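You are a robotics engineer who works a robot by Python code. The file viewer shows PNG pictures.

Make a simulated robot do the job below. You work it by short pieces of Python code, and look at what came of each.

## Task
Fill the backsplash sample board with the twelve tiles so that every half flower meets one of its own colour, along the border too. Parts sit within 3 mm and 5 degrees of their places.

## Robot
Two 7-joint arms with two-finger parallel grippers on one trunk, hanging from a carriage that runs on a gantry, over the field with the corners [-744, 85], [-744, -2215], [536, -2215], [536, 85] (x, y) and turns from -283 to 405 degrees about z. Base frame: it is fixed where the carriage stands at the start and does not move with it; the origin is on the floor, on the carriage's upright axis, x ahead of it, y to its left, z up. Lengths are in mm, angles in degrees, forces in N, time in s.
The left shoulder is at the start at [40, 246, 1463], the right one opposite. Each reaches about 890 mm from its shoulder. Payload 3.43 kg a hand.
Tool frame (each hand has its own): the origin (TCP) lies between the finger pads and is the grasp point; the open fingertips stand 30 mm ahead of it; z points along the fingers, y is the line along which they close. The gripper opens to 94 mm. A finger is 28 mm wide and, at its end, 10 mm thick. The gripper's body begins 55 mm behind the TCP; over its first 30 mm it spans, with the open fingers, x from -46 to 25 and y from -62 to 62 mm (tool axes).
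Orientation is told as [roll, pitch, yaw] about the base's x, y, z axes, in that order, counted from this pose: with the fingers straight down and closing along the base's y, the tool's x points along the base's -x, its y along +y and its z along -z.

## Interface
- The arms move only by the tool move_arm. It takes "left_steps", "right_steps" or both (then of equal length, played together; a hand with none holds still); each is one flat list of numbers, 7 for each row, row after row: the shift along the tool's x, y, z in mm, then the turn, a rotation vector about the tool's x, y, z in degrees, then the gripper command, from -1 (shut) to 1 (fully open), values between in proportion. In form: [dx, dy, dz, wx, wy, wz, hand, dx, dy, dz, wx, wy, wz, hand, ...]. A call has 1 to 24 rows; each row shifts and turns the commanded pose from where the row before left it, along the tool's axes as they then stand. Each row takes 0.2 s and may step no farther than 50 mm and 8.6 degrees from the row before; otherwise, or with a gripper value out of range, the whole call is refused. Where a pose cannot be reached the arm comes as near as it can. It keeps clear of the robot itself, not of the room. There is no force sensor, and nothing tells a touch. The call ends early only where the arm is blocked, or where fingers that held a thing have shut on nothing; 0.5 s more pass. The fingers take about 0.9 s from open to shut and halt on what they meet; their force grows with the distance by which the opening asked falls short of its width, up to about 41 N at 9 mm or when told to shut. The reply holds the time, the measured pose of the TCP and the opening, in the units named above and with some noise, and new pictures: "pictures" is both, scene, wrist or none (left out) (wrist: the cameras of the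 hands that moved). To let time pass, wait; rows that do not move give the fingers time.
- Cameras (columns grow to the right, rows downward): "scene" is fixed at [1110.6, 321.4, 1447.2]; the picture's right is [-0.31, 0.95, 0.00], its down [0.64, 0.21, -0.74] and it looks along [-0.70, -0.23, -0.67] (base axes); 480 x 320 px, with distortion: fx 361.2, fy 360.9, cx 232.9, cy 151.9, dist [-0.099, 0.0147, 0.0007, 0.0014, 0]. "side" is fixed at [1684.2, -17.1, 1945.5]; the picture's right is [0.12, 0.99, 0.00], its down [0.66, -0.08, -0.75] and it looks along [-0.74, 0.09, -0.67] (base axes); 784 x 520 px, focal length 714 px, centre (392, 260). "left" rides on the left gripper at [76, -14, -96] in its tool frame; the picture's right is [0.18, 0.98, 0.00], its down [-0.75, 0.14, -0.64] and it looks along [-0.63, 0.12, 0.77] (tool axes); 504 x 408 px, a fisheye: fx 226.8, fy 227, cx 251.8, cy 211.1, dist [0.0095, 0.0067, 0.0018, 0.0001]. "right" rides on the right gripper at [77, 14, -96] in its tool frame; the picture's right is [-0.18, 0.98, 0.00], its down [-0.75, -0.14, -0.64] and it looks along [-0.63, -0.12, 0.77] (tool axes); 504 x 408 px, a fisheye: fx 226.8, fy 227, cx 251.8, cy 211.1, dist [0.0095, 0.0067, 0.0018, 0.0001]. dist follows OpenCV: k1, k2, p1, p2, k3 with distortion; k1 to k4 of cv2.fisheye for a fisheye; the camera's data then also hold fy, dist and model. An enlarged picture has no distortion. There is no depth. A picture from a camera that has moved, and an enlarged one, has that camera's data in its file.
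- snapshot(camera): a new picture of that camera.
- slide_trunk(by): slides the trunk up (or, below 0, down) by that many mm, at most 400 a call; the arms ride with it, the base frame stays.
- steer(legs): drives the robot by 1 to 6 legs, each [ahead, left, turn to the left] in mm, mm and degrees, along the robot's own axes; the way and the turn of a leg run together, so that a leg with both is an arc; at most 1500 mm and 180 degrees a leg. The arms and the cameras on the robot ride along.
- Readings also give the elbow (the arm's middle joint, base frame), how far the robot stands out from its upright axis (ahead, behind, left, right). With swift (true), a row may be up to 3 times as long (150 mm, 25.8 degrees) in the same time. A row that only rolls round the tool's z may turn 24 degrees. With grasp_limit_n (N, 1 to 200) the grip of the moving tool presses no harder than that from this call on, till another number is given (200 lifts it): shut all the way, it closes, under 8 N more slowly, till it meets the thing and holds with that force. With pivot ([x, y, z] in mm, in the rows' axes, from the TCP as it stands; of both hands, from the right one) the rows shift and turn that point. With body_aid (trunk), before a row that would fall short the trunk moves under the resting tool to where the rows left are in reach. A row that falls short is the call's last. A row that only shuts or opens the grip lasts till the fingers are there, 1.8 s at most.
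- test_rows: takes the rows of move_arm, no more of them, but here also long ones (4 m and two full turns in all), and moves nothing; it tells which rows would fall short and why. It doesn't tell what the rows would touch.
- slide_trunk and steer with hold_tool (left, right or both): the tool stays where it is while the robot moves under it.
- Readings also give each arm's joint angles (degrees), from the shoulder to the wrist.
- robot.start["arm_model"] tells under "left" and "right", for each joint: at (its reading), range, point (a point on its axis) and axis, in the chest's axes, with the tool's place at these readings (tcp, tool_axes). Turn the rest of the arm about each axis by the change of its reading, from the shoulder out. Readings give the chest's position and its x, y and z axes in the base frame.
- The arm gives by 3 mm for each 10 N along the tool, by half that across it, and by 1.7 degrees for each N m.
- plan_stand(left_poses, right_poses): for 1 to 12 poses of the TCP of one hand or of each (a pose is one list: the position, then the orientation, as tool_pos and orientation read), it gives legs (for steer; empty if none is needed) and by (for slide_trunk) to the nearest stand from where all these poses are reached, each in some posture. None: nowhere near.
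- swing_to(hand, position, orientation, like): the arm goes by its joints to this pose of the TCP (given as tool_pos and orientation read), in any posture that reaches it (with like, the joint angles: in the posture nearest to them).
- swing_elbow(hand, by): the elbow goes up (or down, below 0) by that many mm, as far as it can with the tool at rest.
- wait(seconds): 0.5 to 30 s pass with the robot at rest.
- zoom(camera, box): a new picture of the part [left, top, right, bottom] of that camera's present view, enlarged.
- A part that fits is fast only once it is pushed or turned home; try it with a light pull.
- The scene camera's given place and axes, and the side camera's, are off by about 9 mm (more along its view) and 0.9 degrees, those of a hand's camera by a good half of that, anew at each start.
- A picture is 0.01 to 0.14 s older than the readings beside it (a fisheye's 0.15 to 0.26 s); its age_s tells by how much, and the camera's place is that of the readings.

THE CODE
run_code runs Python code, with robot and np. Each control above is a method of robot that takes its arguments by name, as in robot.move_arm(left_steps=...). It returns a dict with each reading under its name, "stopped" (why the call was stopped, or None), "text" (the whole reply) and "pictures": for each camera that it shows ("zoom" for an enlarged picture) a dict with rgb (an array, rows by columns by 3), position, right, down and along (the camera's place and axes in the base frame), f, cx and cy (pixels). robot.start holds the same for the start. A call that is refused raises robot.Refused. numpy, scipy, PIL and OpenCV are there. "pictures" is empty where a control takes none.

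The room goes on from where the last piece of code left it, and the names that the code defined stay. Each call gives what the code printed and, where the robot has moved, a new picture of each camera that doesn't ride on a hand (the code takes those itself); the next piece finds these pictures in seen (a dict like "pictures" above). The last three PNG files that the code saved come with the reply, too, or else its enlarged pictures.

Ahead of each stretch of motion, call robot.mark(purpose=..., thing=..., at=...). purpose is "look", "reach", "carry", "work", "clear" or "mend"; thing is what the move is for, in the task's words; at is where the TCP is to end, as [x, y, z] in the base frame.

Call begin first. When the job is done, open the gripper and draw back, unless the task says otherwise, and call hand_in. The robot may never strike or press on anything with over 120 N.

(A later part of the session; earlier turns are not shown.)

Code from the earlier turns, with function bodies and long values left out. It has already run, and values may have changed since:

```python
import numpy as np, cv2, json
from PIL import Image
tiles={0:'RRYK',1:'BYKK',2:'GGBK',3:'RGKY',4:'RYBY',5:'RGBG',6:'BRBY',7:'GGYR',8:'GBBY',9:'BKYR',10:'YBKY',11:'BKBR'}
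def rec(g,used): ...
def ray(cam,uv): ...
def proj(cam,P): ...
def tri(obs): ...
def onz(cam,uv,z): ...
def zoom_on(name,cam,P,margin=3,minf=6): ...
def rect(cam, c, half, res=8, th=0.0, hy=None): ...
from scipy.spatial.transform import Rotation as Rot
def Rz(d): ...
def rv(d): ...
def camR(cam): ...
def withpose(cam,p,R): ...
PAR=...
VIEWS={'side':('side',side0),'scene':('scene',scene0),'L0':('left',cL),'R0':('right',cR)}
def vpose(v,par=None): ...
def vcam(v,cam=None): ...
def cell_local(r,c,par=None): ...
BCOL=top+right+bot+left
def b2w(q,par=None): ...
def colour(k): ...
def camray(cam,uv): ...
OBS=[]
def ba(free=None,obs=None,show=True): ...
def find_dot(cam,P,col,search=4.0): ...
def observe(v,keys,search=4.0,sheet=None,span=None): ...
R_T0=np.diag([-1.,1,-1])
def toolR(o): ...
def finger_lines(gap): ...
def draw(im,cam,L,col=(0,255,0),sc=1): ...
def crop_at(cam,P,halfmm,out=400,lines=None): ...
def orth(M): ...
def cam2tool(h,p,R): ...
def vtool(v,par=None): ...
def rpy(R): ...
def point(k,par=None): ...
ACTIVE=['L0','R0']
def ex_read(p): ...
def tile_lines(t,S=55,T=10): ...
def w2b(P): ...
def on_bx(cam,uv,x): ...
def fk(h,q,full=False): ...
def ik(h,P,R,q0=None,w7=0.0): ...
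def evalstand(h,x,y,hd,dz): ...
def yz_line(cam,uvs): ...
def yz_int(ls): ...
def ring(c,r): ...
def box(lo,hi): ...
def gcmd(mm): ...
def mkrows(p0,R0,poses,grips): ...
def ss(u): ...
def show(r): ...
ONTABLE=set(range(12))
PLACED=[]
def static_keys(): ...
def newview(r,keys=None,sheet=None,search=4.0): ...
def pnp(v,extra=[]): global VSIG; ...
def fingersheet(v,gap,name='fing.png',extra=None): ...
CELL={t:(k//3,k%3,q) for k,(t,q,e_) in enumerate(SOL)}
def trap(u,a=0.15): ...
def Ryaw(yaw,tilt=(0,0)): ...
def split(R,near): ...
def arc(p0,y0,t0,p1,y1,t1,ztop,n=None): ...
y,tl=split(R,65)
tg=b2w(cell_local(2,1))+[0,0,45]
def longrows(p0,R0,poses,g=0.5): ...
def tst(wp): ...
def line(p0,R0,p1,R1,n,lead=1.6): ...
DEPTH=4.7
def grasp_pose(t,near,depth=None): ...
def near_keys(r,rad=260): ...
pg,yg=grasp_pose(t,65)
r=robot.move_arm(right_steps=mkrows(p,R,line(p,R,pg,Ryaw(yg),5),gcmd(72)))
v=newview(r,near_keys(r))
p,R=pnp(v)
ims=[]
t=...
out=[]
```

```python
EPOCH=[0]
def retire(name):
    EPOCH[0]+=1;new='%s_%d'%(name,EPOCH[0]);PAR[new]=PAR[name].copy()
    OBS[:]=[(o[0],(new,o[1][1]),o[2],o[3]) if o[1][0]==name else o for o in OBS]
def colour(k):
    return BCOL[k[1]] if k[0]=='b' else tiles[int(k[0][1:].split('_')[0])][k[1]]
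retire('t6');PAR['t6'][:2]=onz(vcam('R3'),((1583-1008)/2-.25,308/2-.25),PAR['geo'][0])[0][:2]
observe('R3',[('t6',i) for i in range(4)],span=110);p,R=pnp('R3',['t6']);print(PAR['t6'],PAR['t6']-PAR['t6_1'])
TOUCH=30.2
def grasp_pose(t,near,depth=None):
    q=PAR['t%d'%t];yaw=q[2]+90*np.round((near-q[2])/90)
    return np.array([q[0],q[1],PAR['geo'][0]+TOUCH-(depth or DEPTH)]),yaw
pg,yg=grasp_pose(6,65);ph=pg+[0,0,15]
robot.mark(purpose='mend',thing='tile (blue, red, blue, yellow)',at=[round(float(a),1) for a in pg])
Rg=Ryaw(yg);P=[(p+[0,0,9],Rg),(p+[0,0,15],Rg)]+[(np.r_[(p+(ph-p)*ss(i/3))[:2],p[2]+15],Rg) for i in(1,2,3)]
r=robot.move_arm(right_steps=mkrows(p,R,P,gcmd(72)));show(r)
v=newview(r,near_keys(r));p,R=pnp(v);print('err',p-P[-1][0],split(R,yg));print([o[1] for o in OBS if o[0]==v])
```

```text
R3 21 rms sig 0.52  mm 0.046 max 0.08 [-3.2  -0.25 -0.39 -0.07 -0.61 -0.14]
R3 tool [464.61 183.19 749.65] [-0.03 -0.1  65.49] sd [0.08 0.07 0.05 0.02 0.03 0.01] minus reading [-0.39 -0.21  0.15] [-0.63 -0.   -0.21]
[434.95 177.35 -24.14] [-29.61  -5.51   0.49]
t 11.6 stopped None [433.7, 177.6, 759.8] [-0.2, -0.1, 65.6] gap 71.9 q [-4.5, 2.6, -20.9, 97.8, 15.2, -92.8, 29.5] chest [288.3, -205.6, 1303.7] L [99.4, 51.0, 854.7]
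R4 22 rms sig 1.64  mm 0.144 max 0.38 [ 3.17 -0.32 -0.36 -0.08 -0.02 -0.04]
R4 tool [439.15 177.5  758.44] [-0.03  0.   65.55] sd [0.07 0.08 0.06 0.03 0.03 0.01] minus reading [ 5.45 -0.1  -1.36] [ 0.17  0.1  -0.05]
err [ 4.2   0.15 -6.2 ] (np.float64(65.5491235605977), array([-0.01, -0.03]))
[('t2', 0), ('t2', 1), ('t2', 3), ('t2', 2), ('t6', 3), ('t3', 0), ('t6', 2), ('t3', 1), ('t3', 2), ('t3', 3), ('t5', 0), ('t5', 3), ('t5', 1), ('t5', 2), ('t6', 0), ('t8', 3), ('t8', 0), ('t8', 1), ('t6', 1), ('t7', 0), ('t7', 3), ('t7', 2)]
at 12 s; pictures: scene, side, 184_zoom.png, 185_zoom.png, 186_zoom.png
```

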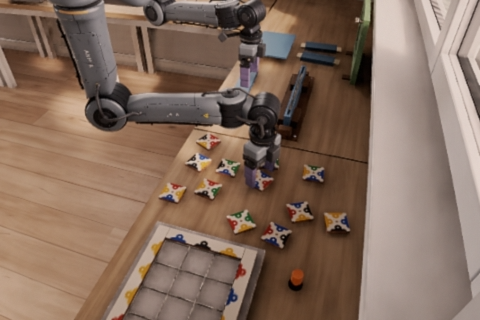

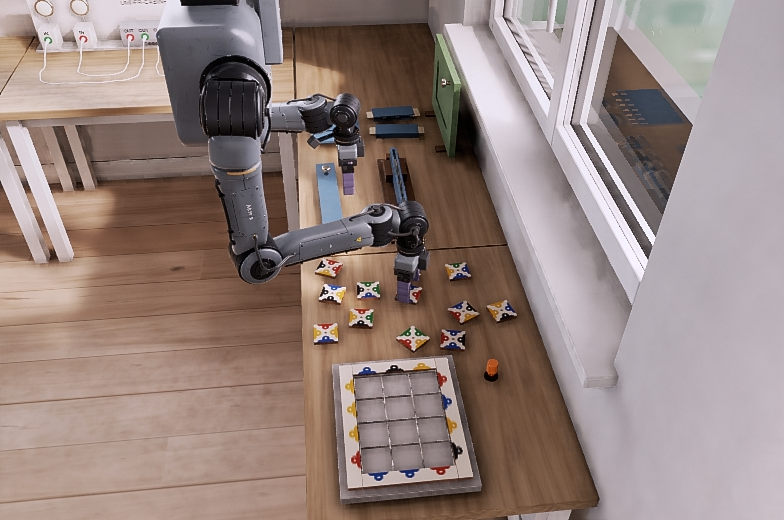

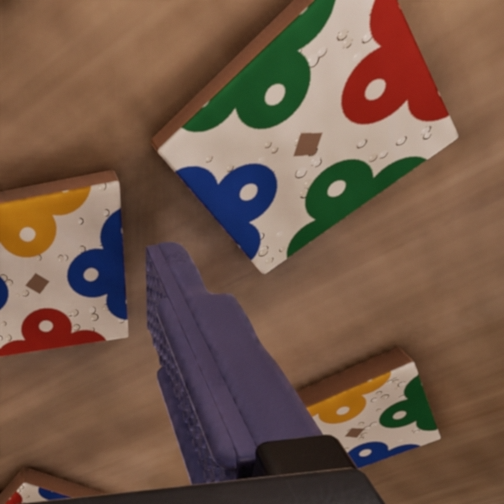

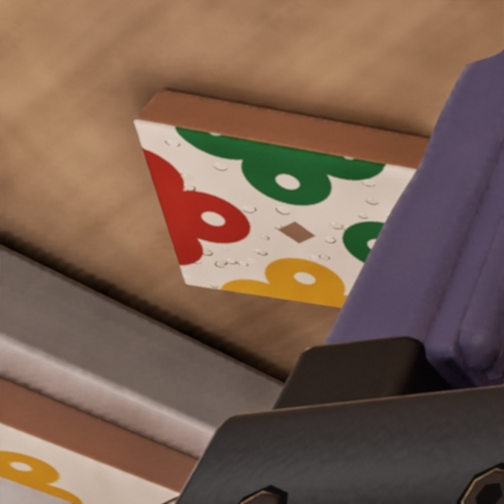

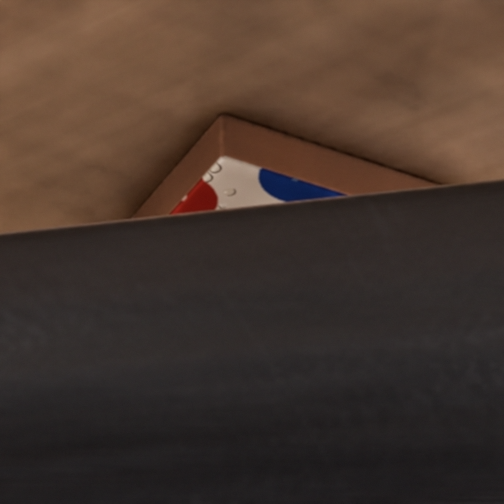

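```python
v=newview(r,near_keys(r));print(VIEWS[v][1]['age_s'],VIEWS[v][1]['position'],VIEWS['R4'][1]['position']);p,R=pnp(v)
OBS[:]=[o for o in OBS if not(o[0] in('R3',) and o[1][0]=='t6') and o[0]!='R4'];del PAR['vR4']
p,R=pnp(v,['t6']);print(PAR['t6'])
fingersheet(v,73.2,extra=tile_lines(6,56,9))
```

```text
0.23 [391.3 114.  855. ] [391.3 114.  855. ]
R5 22 rms sig 1.63  mm 0.144 max 0.38 [ 3.17 -0.32 -0.36 -0.08 -0.02 -0.04]
R5 tool [439.15 177.5  758.44] [-0.03  0.   65.55] sd [0.07 0.08 0.06 0.03 0.03 0.01] minus reading [ 5.45 -0.1  -1.36] [ 0.17  0.1  -0.05]
R5 22 rms sig 0.80  mm 0.072 max 0.11 [ 3.18 -0.44 -0.44 -0.06 -0.02 -0.04]
R5 tool [439.15 177.43 758.39] [-0.03 -0.02 65.56] sd [0.07 0.08 0.06 0.03 0.03 0.01] minus reading [ 5.45 -0.17 -1.41] [ 0.17  0.08 -0.04]
[434.85 176.99 -23.94]
at 12 s; pictures: fing.png
```

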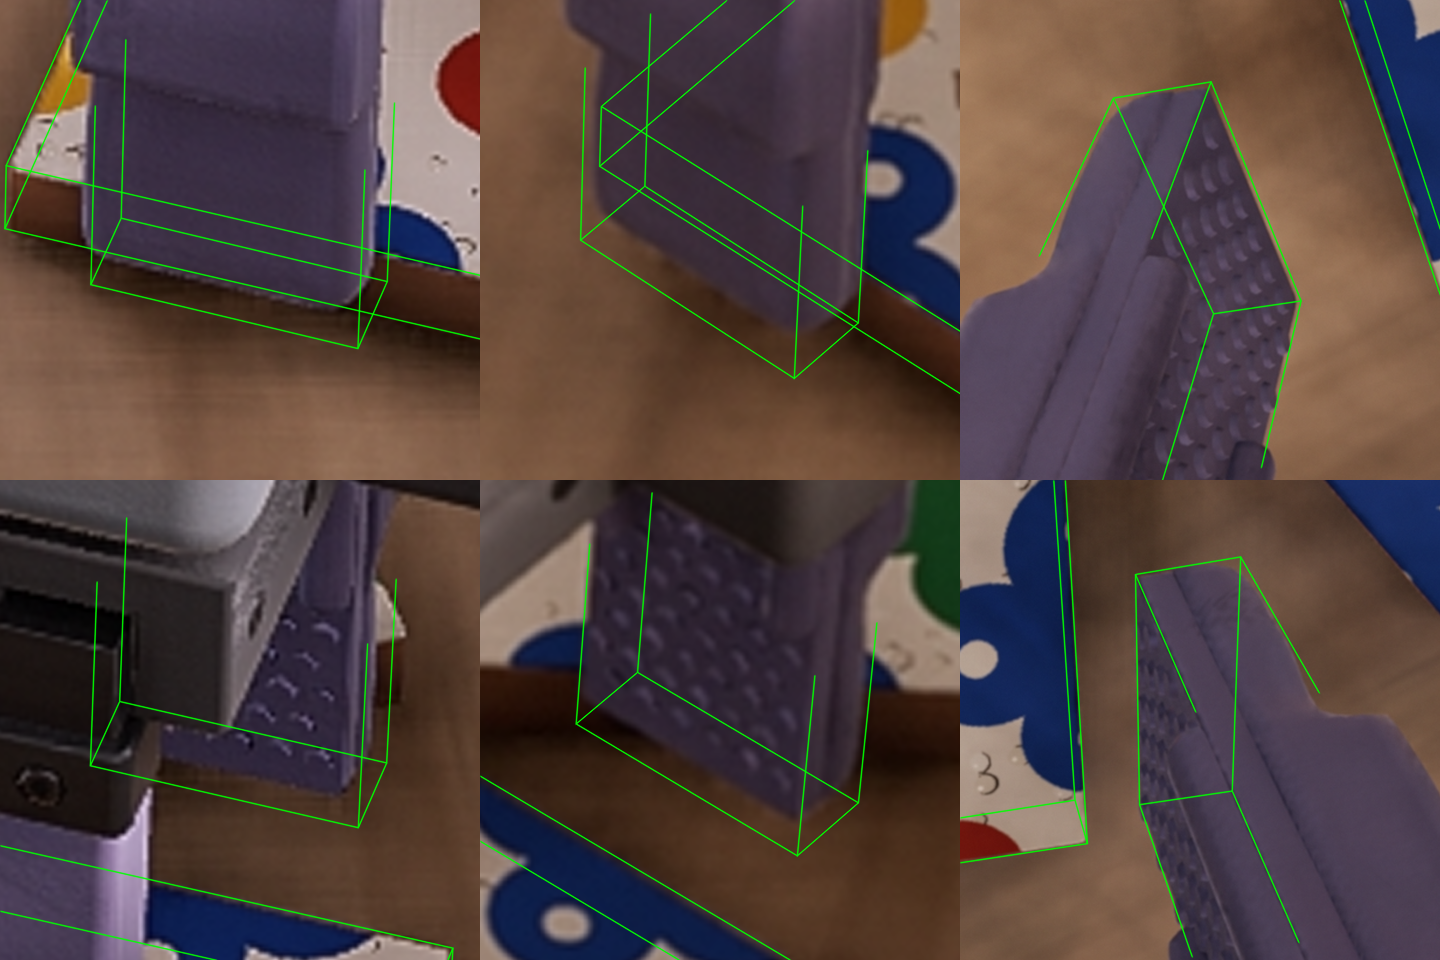

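```python
ACTIVE[:]=['L0','R0','R1']
p=np.array([434.9,177.0,758.4]);pg,yg=grasp_pose(6,65)
def rl(a): return [round(float(x),1) for x in a]
robot.mark(purpose='reach',thing='tile (blue, red, blue, yellow)',at=rl(pg))
def settle(p0,R0,p1,R1,fr=(.35,.75,.95,1,1),lead=(.7,1,1,1,1)):
    w=Rot.from_matrix(R1@R0.T).as_rotvec()
    return [(p0+(p1-p0)*np.array([h,h,z]),Rot.from_rotvec(w*h).as_matrix()@R0) for z,h in zip(fr,lead)]
r=robot.move_arm(right_steps=mkrows(p,R,settle(p,R,pg,Ryaw(yg)),gcmd(72)));show(r)
v=newview(r,near_keys(r));p,R=pnp(v);print('err',p-pg,split(R,yg),yg)
fingersheet(v,73.2,extra=tile_lines(6,56,9))
```

```text
t 12.8 stopped None [435.3, 176.4, 744.2] [-0.1, 0.0, 66.1] gap 71.9 q [-4.6, 1.9, -20.1, 95.4, 14.7, -90.5, 28.7] chest [288.3, -205.6, 1303.7] L [99.5, 50.9, 854.7]
R6 22 rms sig 0.67  mm 0.061 max 0.10 [-0.96 -0.9   0.89  0.19  0.02 -0.12]
R6 tool [435.27 177.04 745.27] [-0.03  0.02 66.12] sd [0.06 0.08 0.05 0.03 0.02 0.01] minus reading [-0.03  0.64  1.07] [0.07 0.02 0.02]
err [0.41 0.05 0.27] (np.float64(66.12128040092881), array([-0.03, -0.02])) 66.05516330865129
at 13 s; pictures: scene, side, fing.png
```

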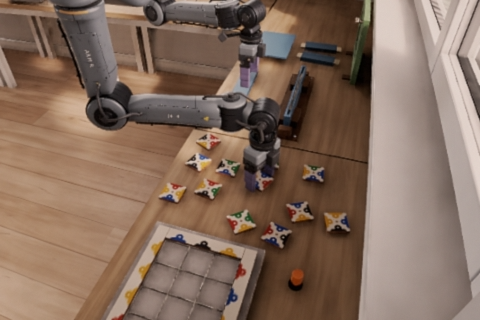

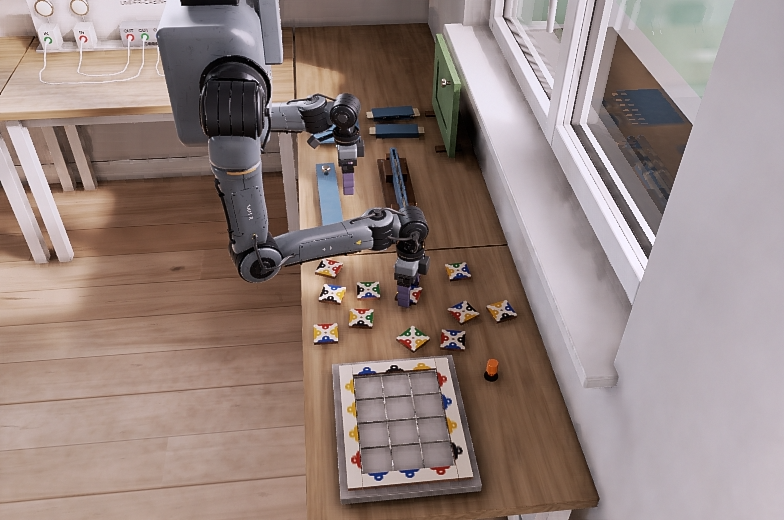

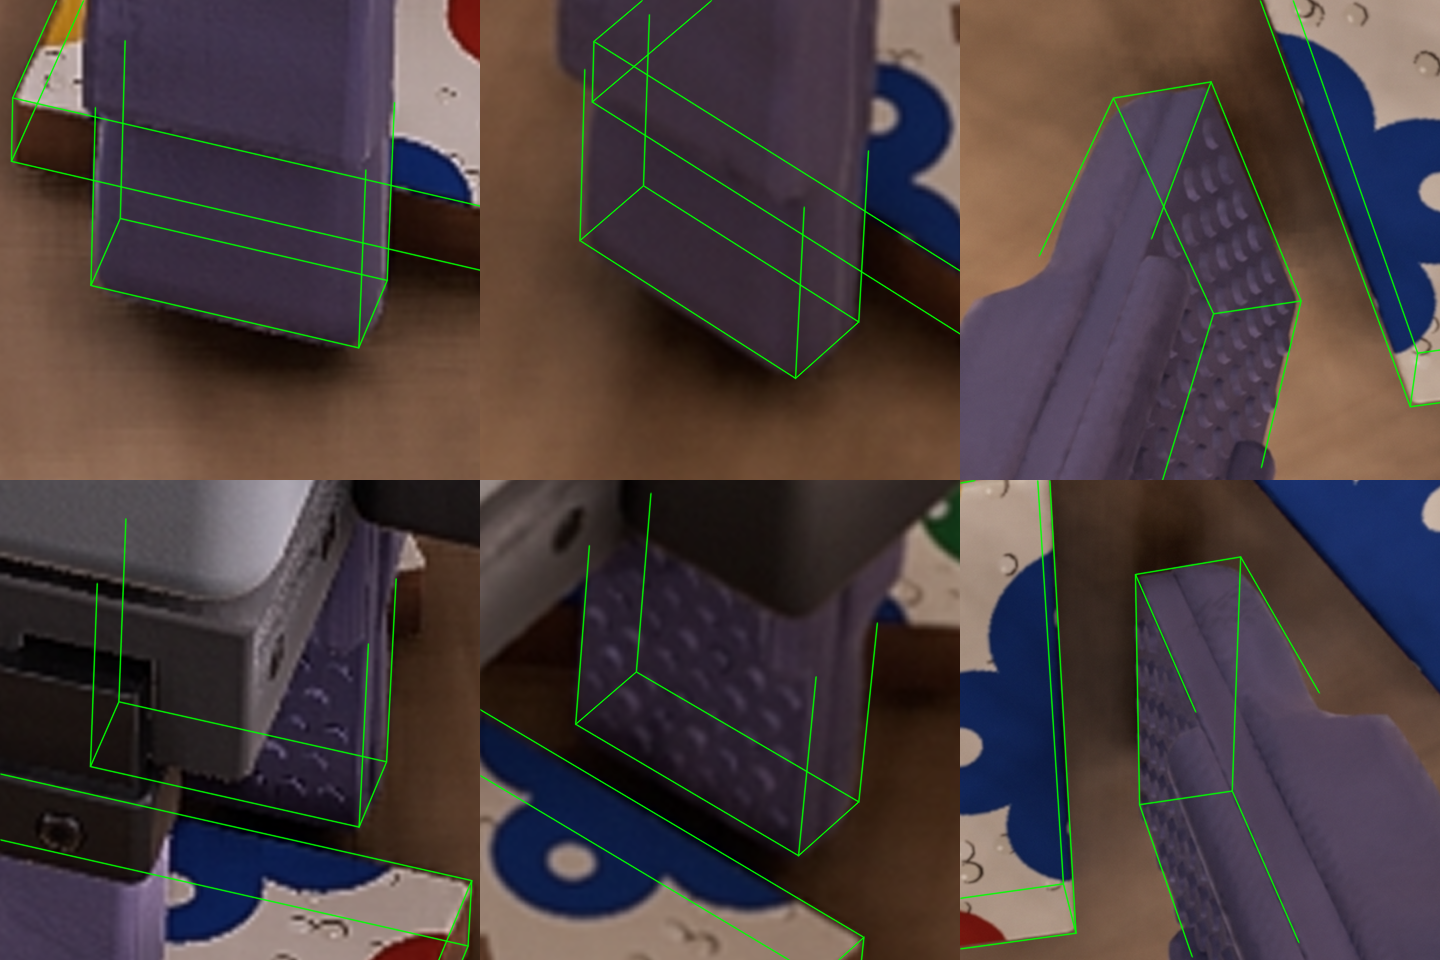

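```python
def tile_T(name):
    q=PAR[name]
    if len(q)==3: return np.array([q[0],q[1],PAR['geo'][0]]),Rz(q[2])
    return q[[0,1,3]],rv([q[4],q[5],0])@Rz(q[2])
def T2par(c,M):
    y,w=split(M@R_T0,0);return np.array([c[0],c[1],y,c[2],w[0],w[1]])
HELD={}
def measure_held(v,t):
    p,R=vtool(v);name='h%d'%t
    OBS[:]=[o for o in OBS if o[1][0]!=name]
    PAR[name]=T2par(p+R@HELD['c'],R@HELD['M'])
    n=observe(v,[(name,i) for i in range(4)],span=110,sheet='held.png')
    if n<4:
        print('held tile: only',n,'dots');OBS[:]=[o for o in OBS if o[1][0]!=name];del PAR[name];return None
    SD,e=ba([name],[o for o in OBS if o[1][0]==name],show=False)
    c,M=tile_T(name);old=HELD['c'];HELD['c'],HELD['M']=R.T@(c-p),R.T@M
    print('held',PAR[name],'sd',SD[name],'res',e,'in tool',HELD['c'],'moved',HELD['c']-old)
    OBS[:]=[o for o in OBS if o[1][0]!=name];del PAR[name]
    return c,M
c,M=tile_T('t6');HELD.update(c=R.T@(c-p),M=R.T@M)
r=robot.move_arm(right_steps=[0,0,0,0,0,0,-1],grasp_limit_n=18);show(r)
ONTABLE.discard(6)
v=newview(r,near_keys(r));p,R=pnp(v);measure_held(v,6)
fingersheet(v,r['right_finger_gap']+1.2)
```

```text
t 14.4 stopped None [435.2, 176.3, 744.2] [-0.1, 0.0, 66.1] gap 55.4 q [-4.6, 1.9, -20.1, 95.4, 14.7, -90.4, 28.7] chest [288.3, -205.7, 1303.7] L [99.5, 50.9, 854.6]
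R7 18 rms sig 0.67  mm 0.061 max 0.09 [-0.93 -0.95 -0.17  0.17  0.01 -0.14]
R7 tool [435.29 176.89 744.21] [-0.02  0.02 66.11] sd [0.06 0.08 0.05 0.03 0.02 0.01] minus reading [0.09 0.59 0.01] [0.08 0.02 0.01]
held [435.5  176.98 -23.77 719.48   0.04  -0.09] sd [0.16 0.24 0.2  0.42 0.46 0.45] res [0.21 0.26 0.26 0.3 ] in tool [-0.17 -0.15 24.73] moved [-0.37 -0.52 -1.04]
at 14 s; pictures: scene, side, held.png, fing.png
```

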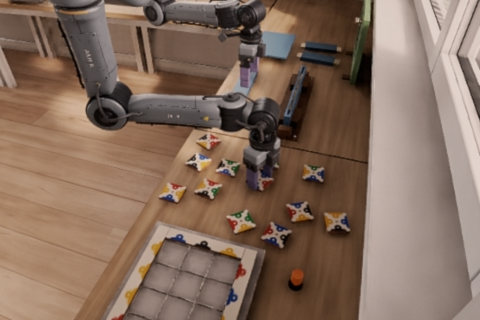

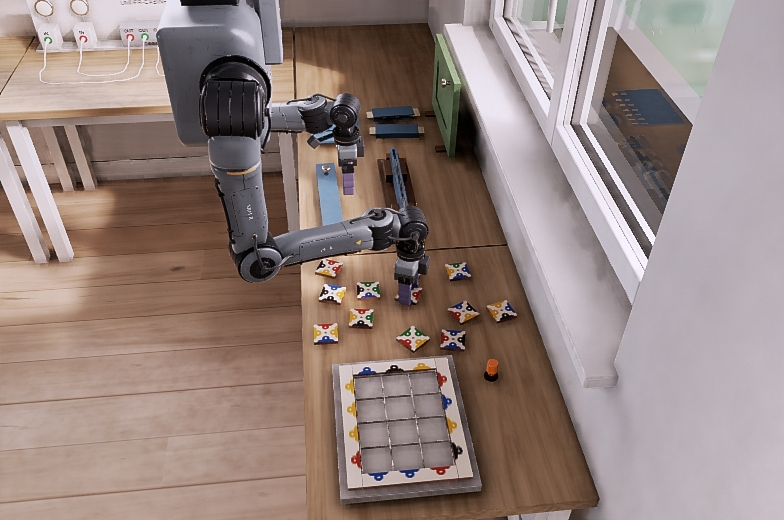

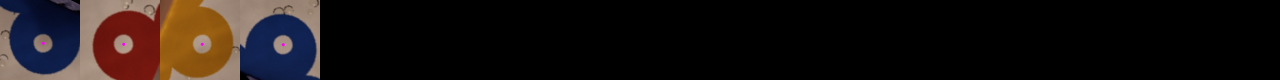

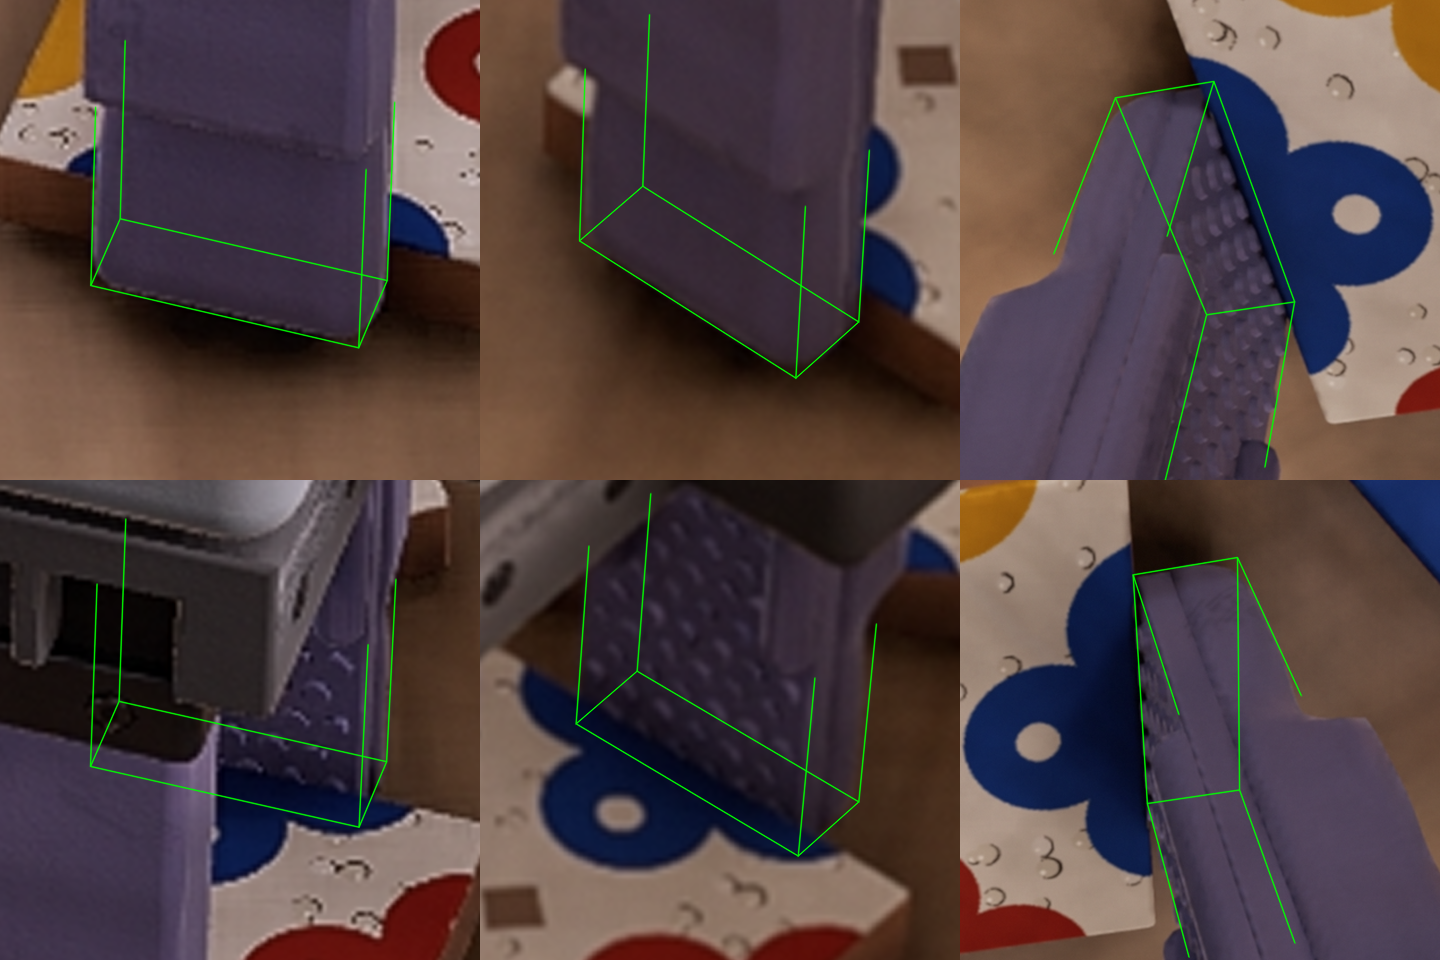

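```python
def place_pose(t,dz,near):
    r_,c_,q=CELL[t];cw=b2w(cell_local(r_,c_))+[0,0,dz];Mw=Rz(PAR['board'][2]-90*q)
    R=Mw@HELD['M'].T;y,tl=split(R,near)
    if np.linalg.norm(tl)<2: tl=np.zeros(2);R=Ryaw(y)
    return cw-R@HELD['c'],y,tl
def run(P,g,hold=2,**kw):
    global p,R
    P=P+[P[-1]]*hold
    G=[g]*len(P) if np.isscalar(g) else list(g)+[g[-1]]*(len(P)-len(g))
    tx=robot.test_rows(right_steps=mkrows(p,R,P[:24],G[:24]))['text']
    if tx!='every row is in reach': raise RuntimeError(tx)
    for a in range(0,len(P),24):
        r=robot.move_arm(right_steps=mkrows(p,R,P[a:a+24],G[a:a+24]),**kw);p,R=P[a:a+24][-1]
        if r['stopped'] or 'short' in r['text']: show(r);print(r['text']);raise RuntimeError('stopped')
    show(r);return r
t=6;y,tl=split(R,66);p1,y1,t1=place_pose(t,17,180);print(p1,y1,t1)
robot.mark(purpose='carry',thing='tile (blue, red, blue, yellow)',at=rl(place_pose(t,2.5,180)[0]))
r=run(arc(p,y,tl,p1,y1,t1,800),-1)
v=newview(r,near_keys(r),sheet='sh.png');p,R=pnp(v);print('err',p-p1,split(R,y1));h=measure_held(v,t)
Image.fromarray(VIEWS[v][1]['rgb']).resize((1008,816),Image.LANCZOS).save('r.png')
```

```text
[851.82 111.95 784.29] 179.9627186890956 [0. 0.]
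t 18.5 stopped None [852.8, 114.2, 785.4] [0.1, -0.1, 179.9] gap 55.3 q [7.6, 3.7, 57.8, 88.0, -39.2, -96.9, -109.4] chest [288.3, -205.7, 1303.7] L [99.5, 50.9, 854.6]
R8 8 rms sig 0.40  mm 0.036 max 0.06 [-0.24  0.26 -0.99 -0.1   0.04  0.02]
R8 tool [852.88 113.26 785.43] [  0.07  -0.18 179.92] sd [0.17 0.15 0.08 0.05 0.06 0.02] minus reading [ 0.08 -0.94  0.03] [-0.03 -0.08  0.02]
err [1.07 1.31 1.14] (np.float64(179.91703928573497), array([-0.07,  0.18]))
held [852.66 113.34  90.09 760.87  -0.16   0.2 ] sd [0.28 0.06 0.2  0.42 0.45 0.46] res [0.29 0.38 0.34 0.42] in tool [-0.15 -0.11 24.55] moved [ 0.03  0.04 -0.18]
at 19 s; pictures: scene, side, sh.png, held.png, r.png
```

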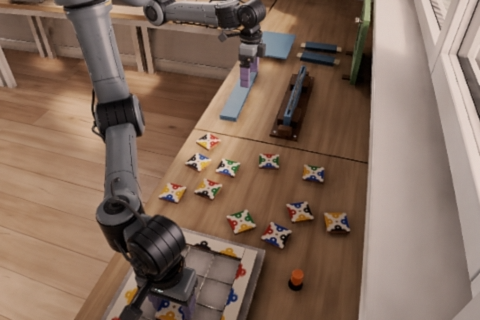

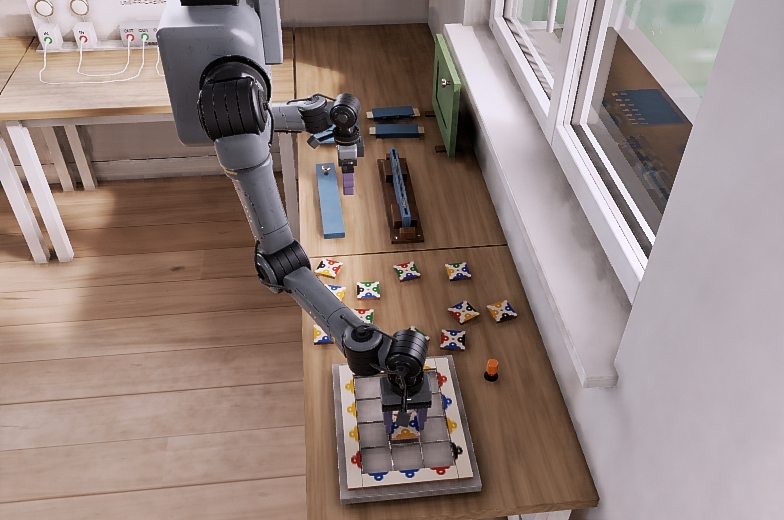

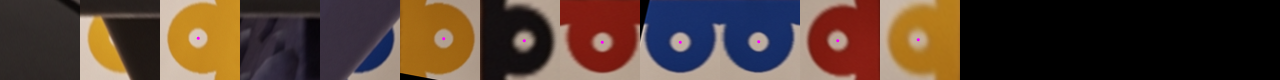

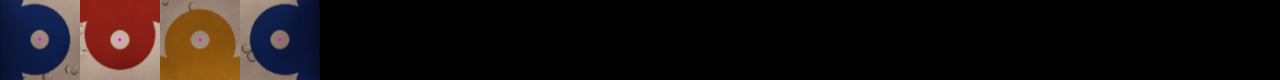

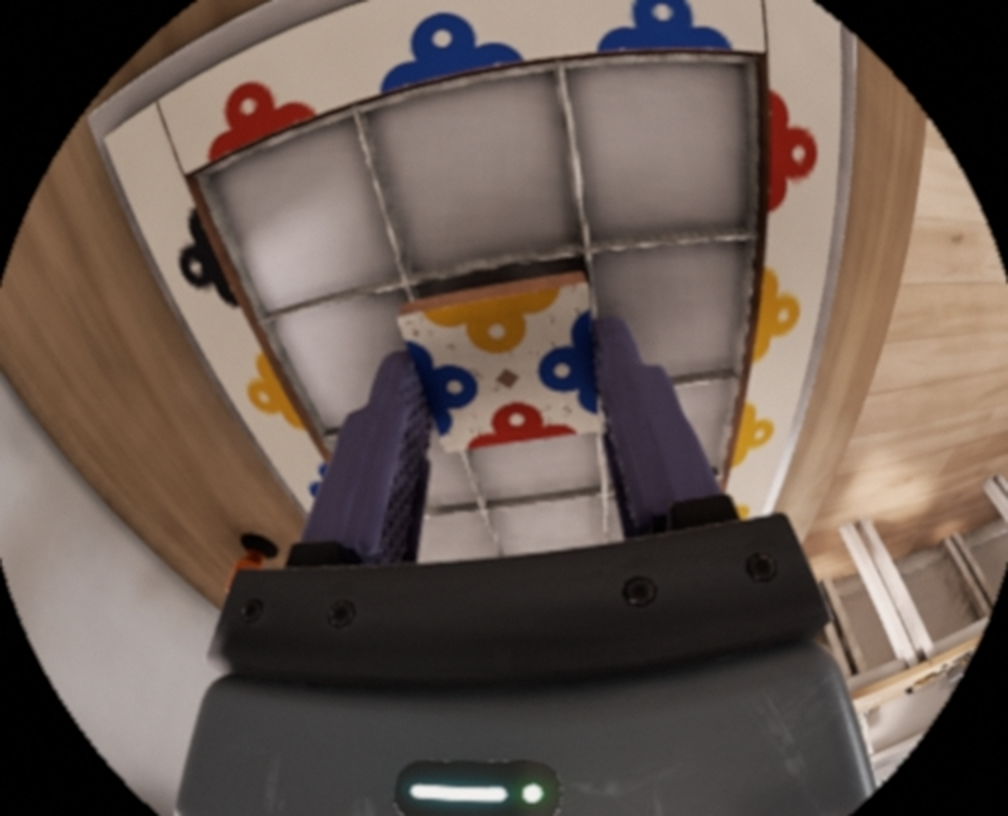

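```python
p1,y1,t1=place_pose(t,2.5,180)
r=run(settle(p,R,p1,Ryaw(y1,t1),fr=(.25,.6,.85,1),lead=(.8,1,1,1)),-1)
v=newview(r,near_keys(r));p,R=pnp(v);print('err',p-p1,split(R,y1));h=measure_held(v,t)
print('tile vs cell',w2b(h[0])-cell_local(*CELL[t][:2]))
fingersheet(v,r['right_finger_gap']+1.2)
```

```text
t 19.9 stopped None [851.4, 112.9, 768.8] [-0.2, 0.2, 179.8] gap 55.3 q [5.7, 4.6, 55.8, 86.0, -38.6, -93.5, -107.8] chest [288.3, -205.6, 1303.7] L [99.5, 50.9, 854.6]
R9 7 rms sig 0.33  mm 0.029 max 0.05 [ 0.12  0.98 -0.49  0.03  0.11 -0.02]
R9 tool [851.57 112.27 769.31] [ -0.08   0.24 179.81] sd [0.15 0.14 0.08 0.04 0.06 0.02] minus reading [ 0.17 -0.63  0.51] [0.12 0.04 0.01]
err [-0.22  0.28 -0.3 ] (np.float64(179.81417605074165), array([ 0.08, -0.24]))
held [851.55 112.41  89.97 744.79   0.    -0.24] sd [0.28 0.07 0.2  0.42 0.45 0.46] res [0.27 0.36 0.32 0.4 ] in tool [-0.12 -0.11 24.52] moved [ 0.02  0.   -0.03]
tile vs cell [-0.1   0.31  2.23]
at 20 s; pictures: scene, side, held.png, fing.png
```

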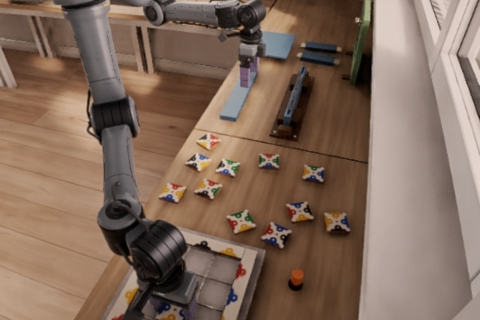

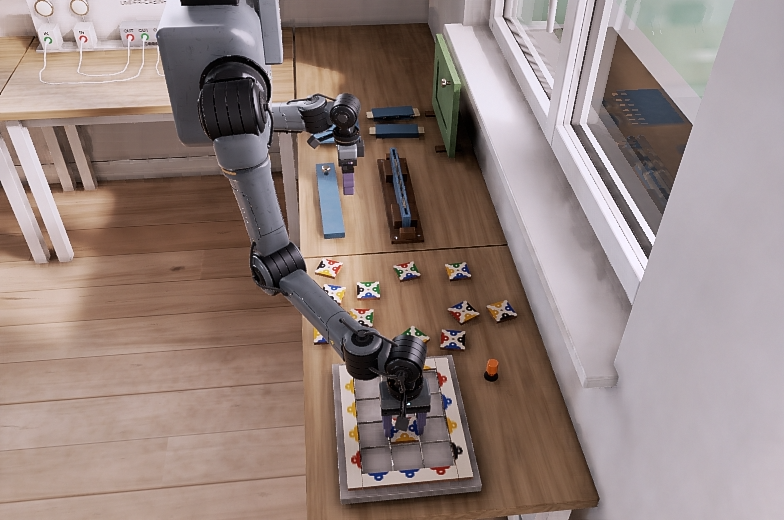

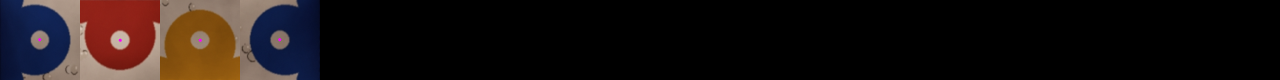

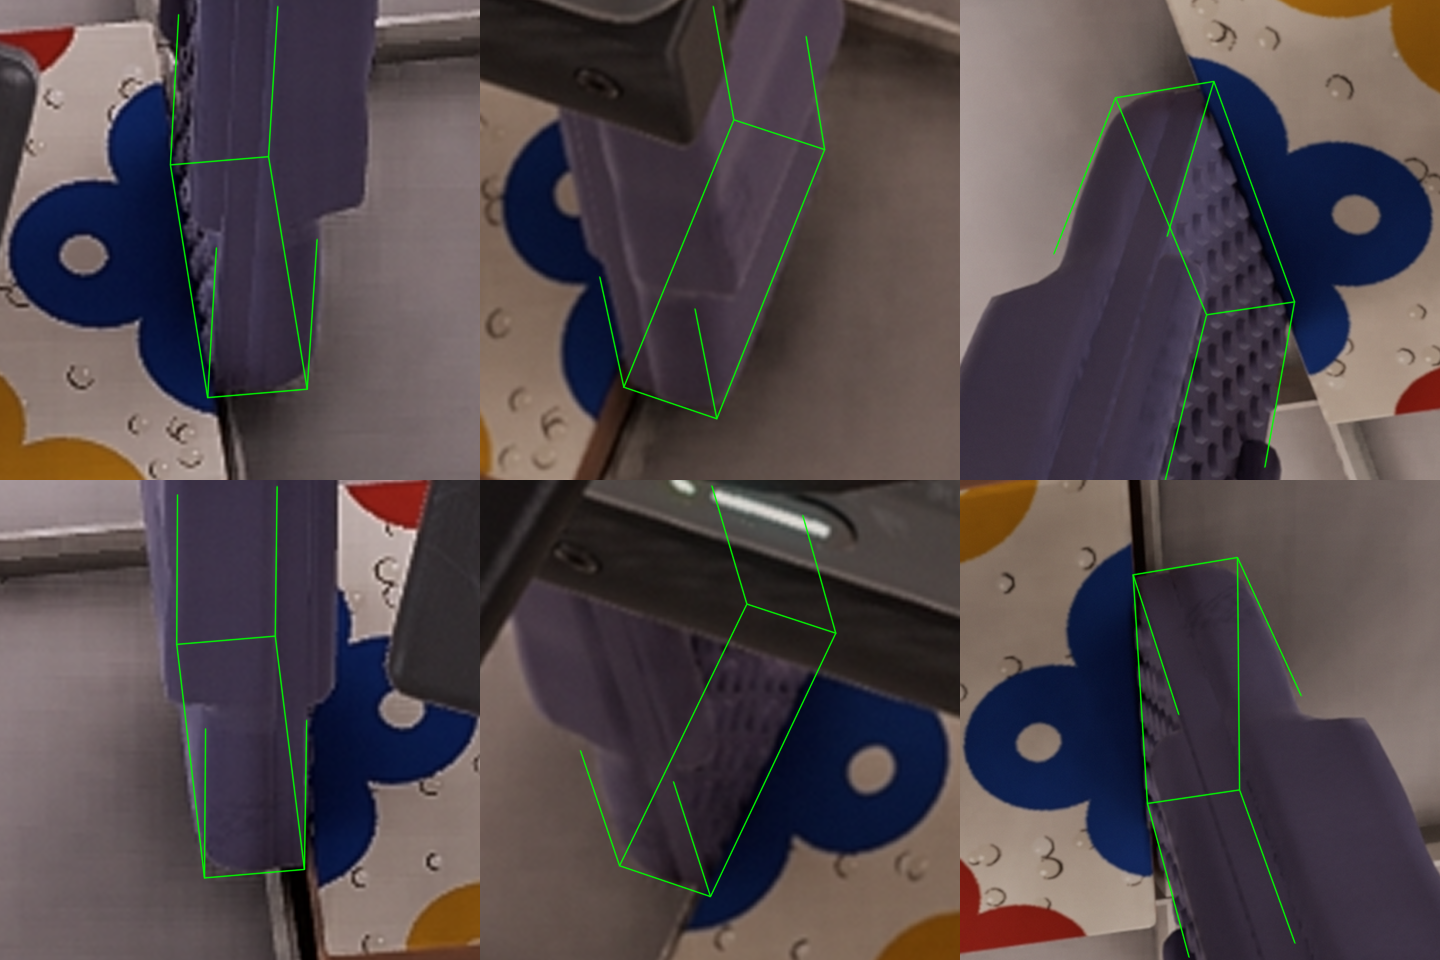

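```python
CN={'R':'red','Y':'yellow','B':'blue','G':'green','K':'black'}
def nm(t): return 'tile (%s)'%', '.join(CN[c] for c in tiles[t])
def measure_placed(t,views):
    name='p%d'%t;r_,c_,q=CELL[t];cw=b2w(cell_local(r_,c_));yaw=PAR['board'][2]-90*q
    OBS[:]=[o for o in OBS if o[1][0]!=name]
    PAR[name]=np.array([cw[0],cw[1],yaw,cw[2],0,0])
    n=[observe(w,[(name,i) for i in range(4)],span=110,sheet='held.png') for w in views]
    SD,e=ba([name],[o for o in OBS if o[1][0]==name],show=False)
    c,M=tile_T(name);d=w2b(c)-cell_local(r_,c_)
    print('placed',t,(r_,c_),n,'off',d,'yaw %.2f'%(PAR[name][2]-yaw),'tilt',PAR[name][4:],'maxres %.1f'%e.max())
    return sum(n)>=4 and np.abs(d).max()<1.0 and np.abs(PAR[name][4:]).max()<1.2
def release(t):
    global p,R,v,r
    robot.mark(purpose='clear',thing=nm(t),at=rl(p))
    r=robot.move_arm(right_steps=[0,0,0,0,0,0,gcmd(72)]);show(r)
    v=newview(r,near_keys(r));p,R=pnp(v)
    ok=measure_placed(t,[v,'side'])
    Image.fromarray(VIEWS[v][1]['rgb']).resize((1008,816),Image.LANCZOS).save('r.png')
    return ok
ok=release(t);print(ok)
```

```text
t 20.7 stopped None [851.5, 112.8, 768.7] [-0.2, 0.2, -179.6] gap 72.6 q [5.7, 4.6, 55.8, 86.0, -38.8, -93.4, -108.1] chest [288.4, -205.6, 1303.7] L [99.6, 50.9, 854.6]
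R10 7 rms sig 0.32  mm 0.029 max 0.05 [-0.68  0.7   0.9   0.07  0.14 -0.  ]
R10 tool [851.39 112.27 768.85] [  -0.08    0.27 -179.66] sd [0.16 0.14 0.08 0.04 0.06 0.02] minus reading [-0.11 -0.53  0.15] [ 0.12  0.07 -0.06]
placed 6 (2, 1) [4, 3] off [-0.31  0.34 -0.  ] yaw 0.44 tilt [-0.11  0.08] maxres 0.4
True
at 21 s; pictures: scene, side, held.png, r.png
```

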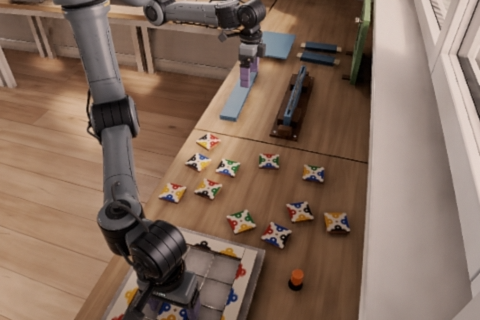

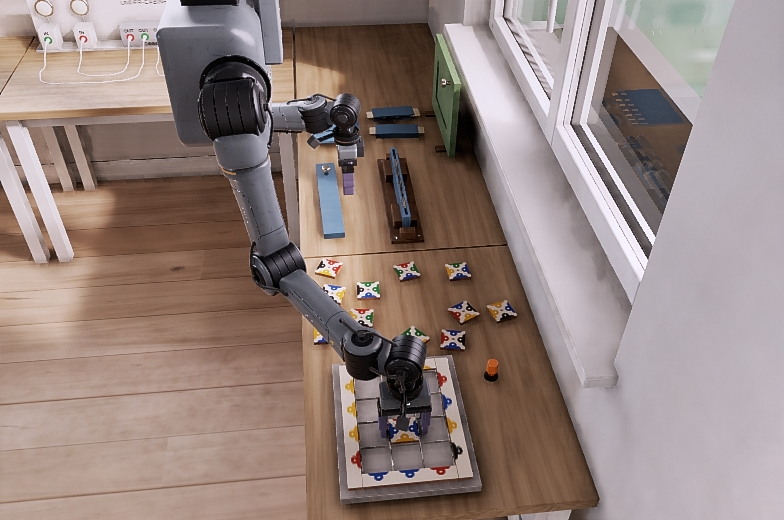

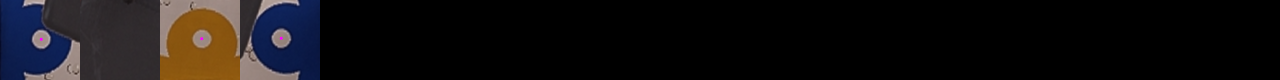

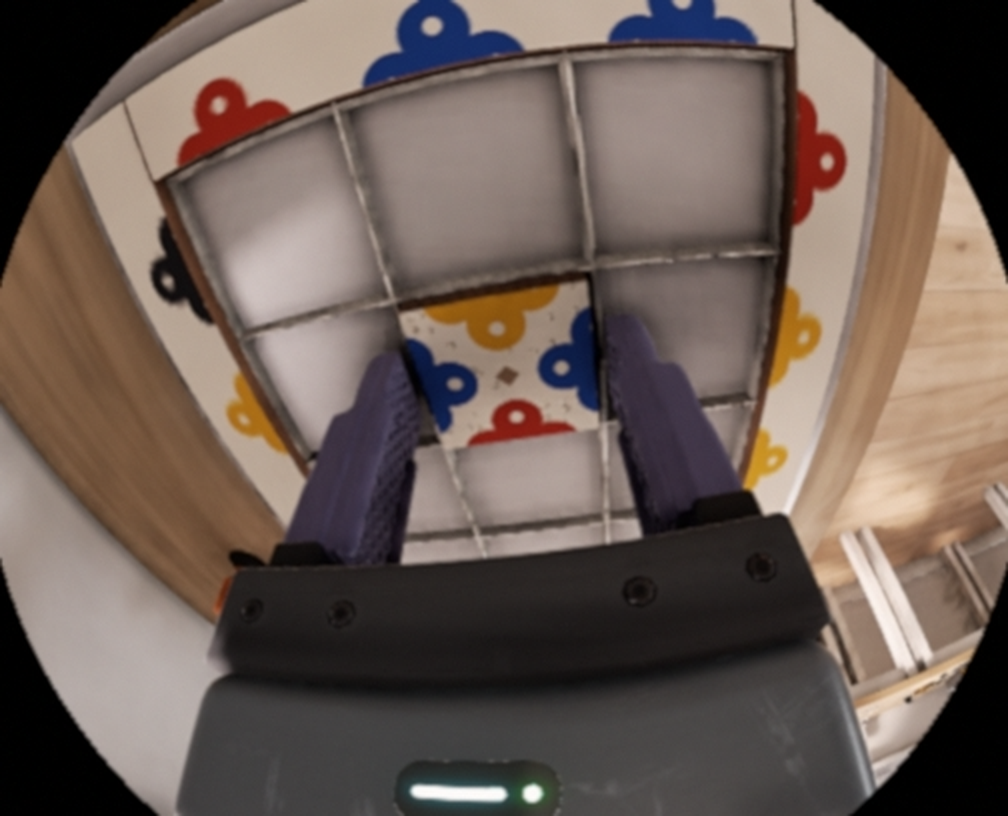

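```python
PLACED.append(6);YAW=[180.]
def snap_png(): Image.fromarray(VIEWS[v][1]['rgb']).resize((756,612),Image.LANCZOS).save('r.png')
def look_tile(t):
    global p,R,v
    v=newview(r,near_keys(r),search=5.0);name='t%d'%t;snap_png()
    n=len([o for o in OBS if o[0]==v and o[1][0]==name])
    if n<4: raise RuntimeError('tile %d: only %d dots found'%(t,n))
    p,R=pnp(v);c=vcam(v);Rc=np.array([c['right'],c['down'],c['along']]).T;E=[]
    for o in OBS:
        if o[0]==v:
            d=Rc@o[2];d/=np.linalg.norm(d);E.append(np.linalg.norm(np.cross(point(o[1])-c['position'],d)))
    if max(E)>0.5: raise RuntimeError('fit is poor: %s'%np.array(E))
def approach(t,near,ztop=797):
    global r
    pg,yg=grasp_pose(t,near);y,tl=split(R,YAW[0])
    robot.mark(purpose='reach',thing=nm(t),at=rl(pg))
    r=run(arc(p,y,tl,pg+[0,0,16],yg,(0,0),ztop),gcmd(72));YAW[0]=yg
    look_tile(t);print('hover err',p-pg-[0,0,16])
def grip(t,depth=None):
    global r,p,R,v
    pg,yg=grasp_pose(t,YAW[0],depth)
    r=run(settle(p,R,pg,Ryaw(yg),fr=(.3,.7,.93,1),lead=(.7,1,1,1)),gcmd(72),hold=0)
    look_tile(t);print('grasp err',p-pg)
    if np.abs(p-pg)[:2].max()>2 or p[2]-pg[2]>3.5: raise RuntimeError('not at the grasp')
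    close(t)
def close(t):
    global r,p,R,v
    r=robot.move_arm(right_steps=[0,0,0,0,0,0,-1],grasp_limit_n=18);show(r)
    if not 53<r['right_finger_gap']<57.5: raise RuntimeError('gap')
    retire('t%d'%t);v=newview(r,near_keys(r));p,R=pnp(v,['t%d'%t]);ONTABLE.discard(t)
    c,M=tile_T('t%d'%t);HELD.update(c=R.T@(c-p),M=R.T@M);print('in tool',HELD['c'],'depth',TOUCH-HELD['c'][2]);snap_png()
t=5;approach(t,192);grip(t)
```

```text
t 25.6 stopped None [352.4, 185.0, 762.0] [0.1, -0.2, -167.9] gap 72.6 q [1.8, -2.7, -19.9, 89.9, -33.7, -93.2, -49.2] chest [288.4, -205.7, 1303.7] L [99.6, 50.8, 854.6]
R11 19 rms sig 0.62  mm 0.057 max 0.13 [-0.5   1.16  0.11 -0.06  0.04 -0.15]
R11 tool [352.47 185.43 762.12] [   0.14   -0.19 -167.93] sd [0.13 0.08 0.06 0.02 0.05 0.01] minus reading [0.07 0.43 0.12] [ 0.04  0.01 -0.03]
hover err [-0.4   2.58  1.12]
t 26.6 stopped None [353.4, 183.5, 745.5] [0.1, -0.2, -167.4] gap 72.6 q [2.3, -1.1, -21.6, 87.5, -33.2, -90.1, -48.4] chest [288.4, -205.6, 1303.7] L [99.6, 50.9, 854.6]
R12 18 rms sig 0.45  mm 0.041 max 0.09 [-1.68 -0.15  1.5  -0.08 -0.02 -0.13]
R12 tool [353.44 182.07 746.33] [   0.16   -0.05 -167.44] sd [0.12 0.08 0.06 0.02 0.05 0.01] minus reading [ 0.04 -1.43  0.83] [ 0.06  0.15 -0.04]
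grasp err [ 0.57 -0.78  1.33]
t 28.2 stopped None [351.7, 182.5, 744.3] [0.1, -0.1, -167.4] gap 55.5 q [2.3, -1.1, -21.7, 87.4, -33.2, -90.0, -48.3] chest [288.4, -205.6, 1303.7] L [99.6, 50.9, 854.6]
R13 18 rms sig 0.41  mm 0.037 max 0.07 [-1.42 -0.47 -0.46 -0.04 -0.05 -0.05]
R13 tool [352.78 181.96 744.77] [   0.11   -0.11 -167.47] sd [0.14 0.15 0.07 0.03 0.06 0.02] minus reading [ 1.08 -0.54  0.47] [ 0.01 -0.01 -0.07]
in tool [ 0.19 -0.16 25.26] depth 4.937070760017981
at 28 s; pictures: scene, side, r.png
```

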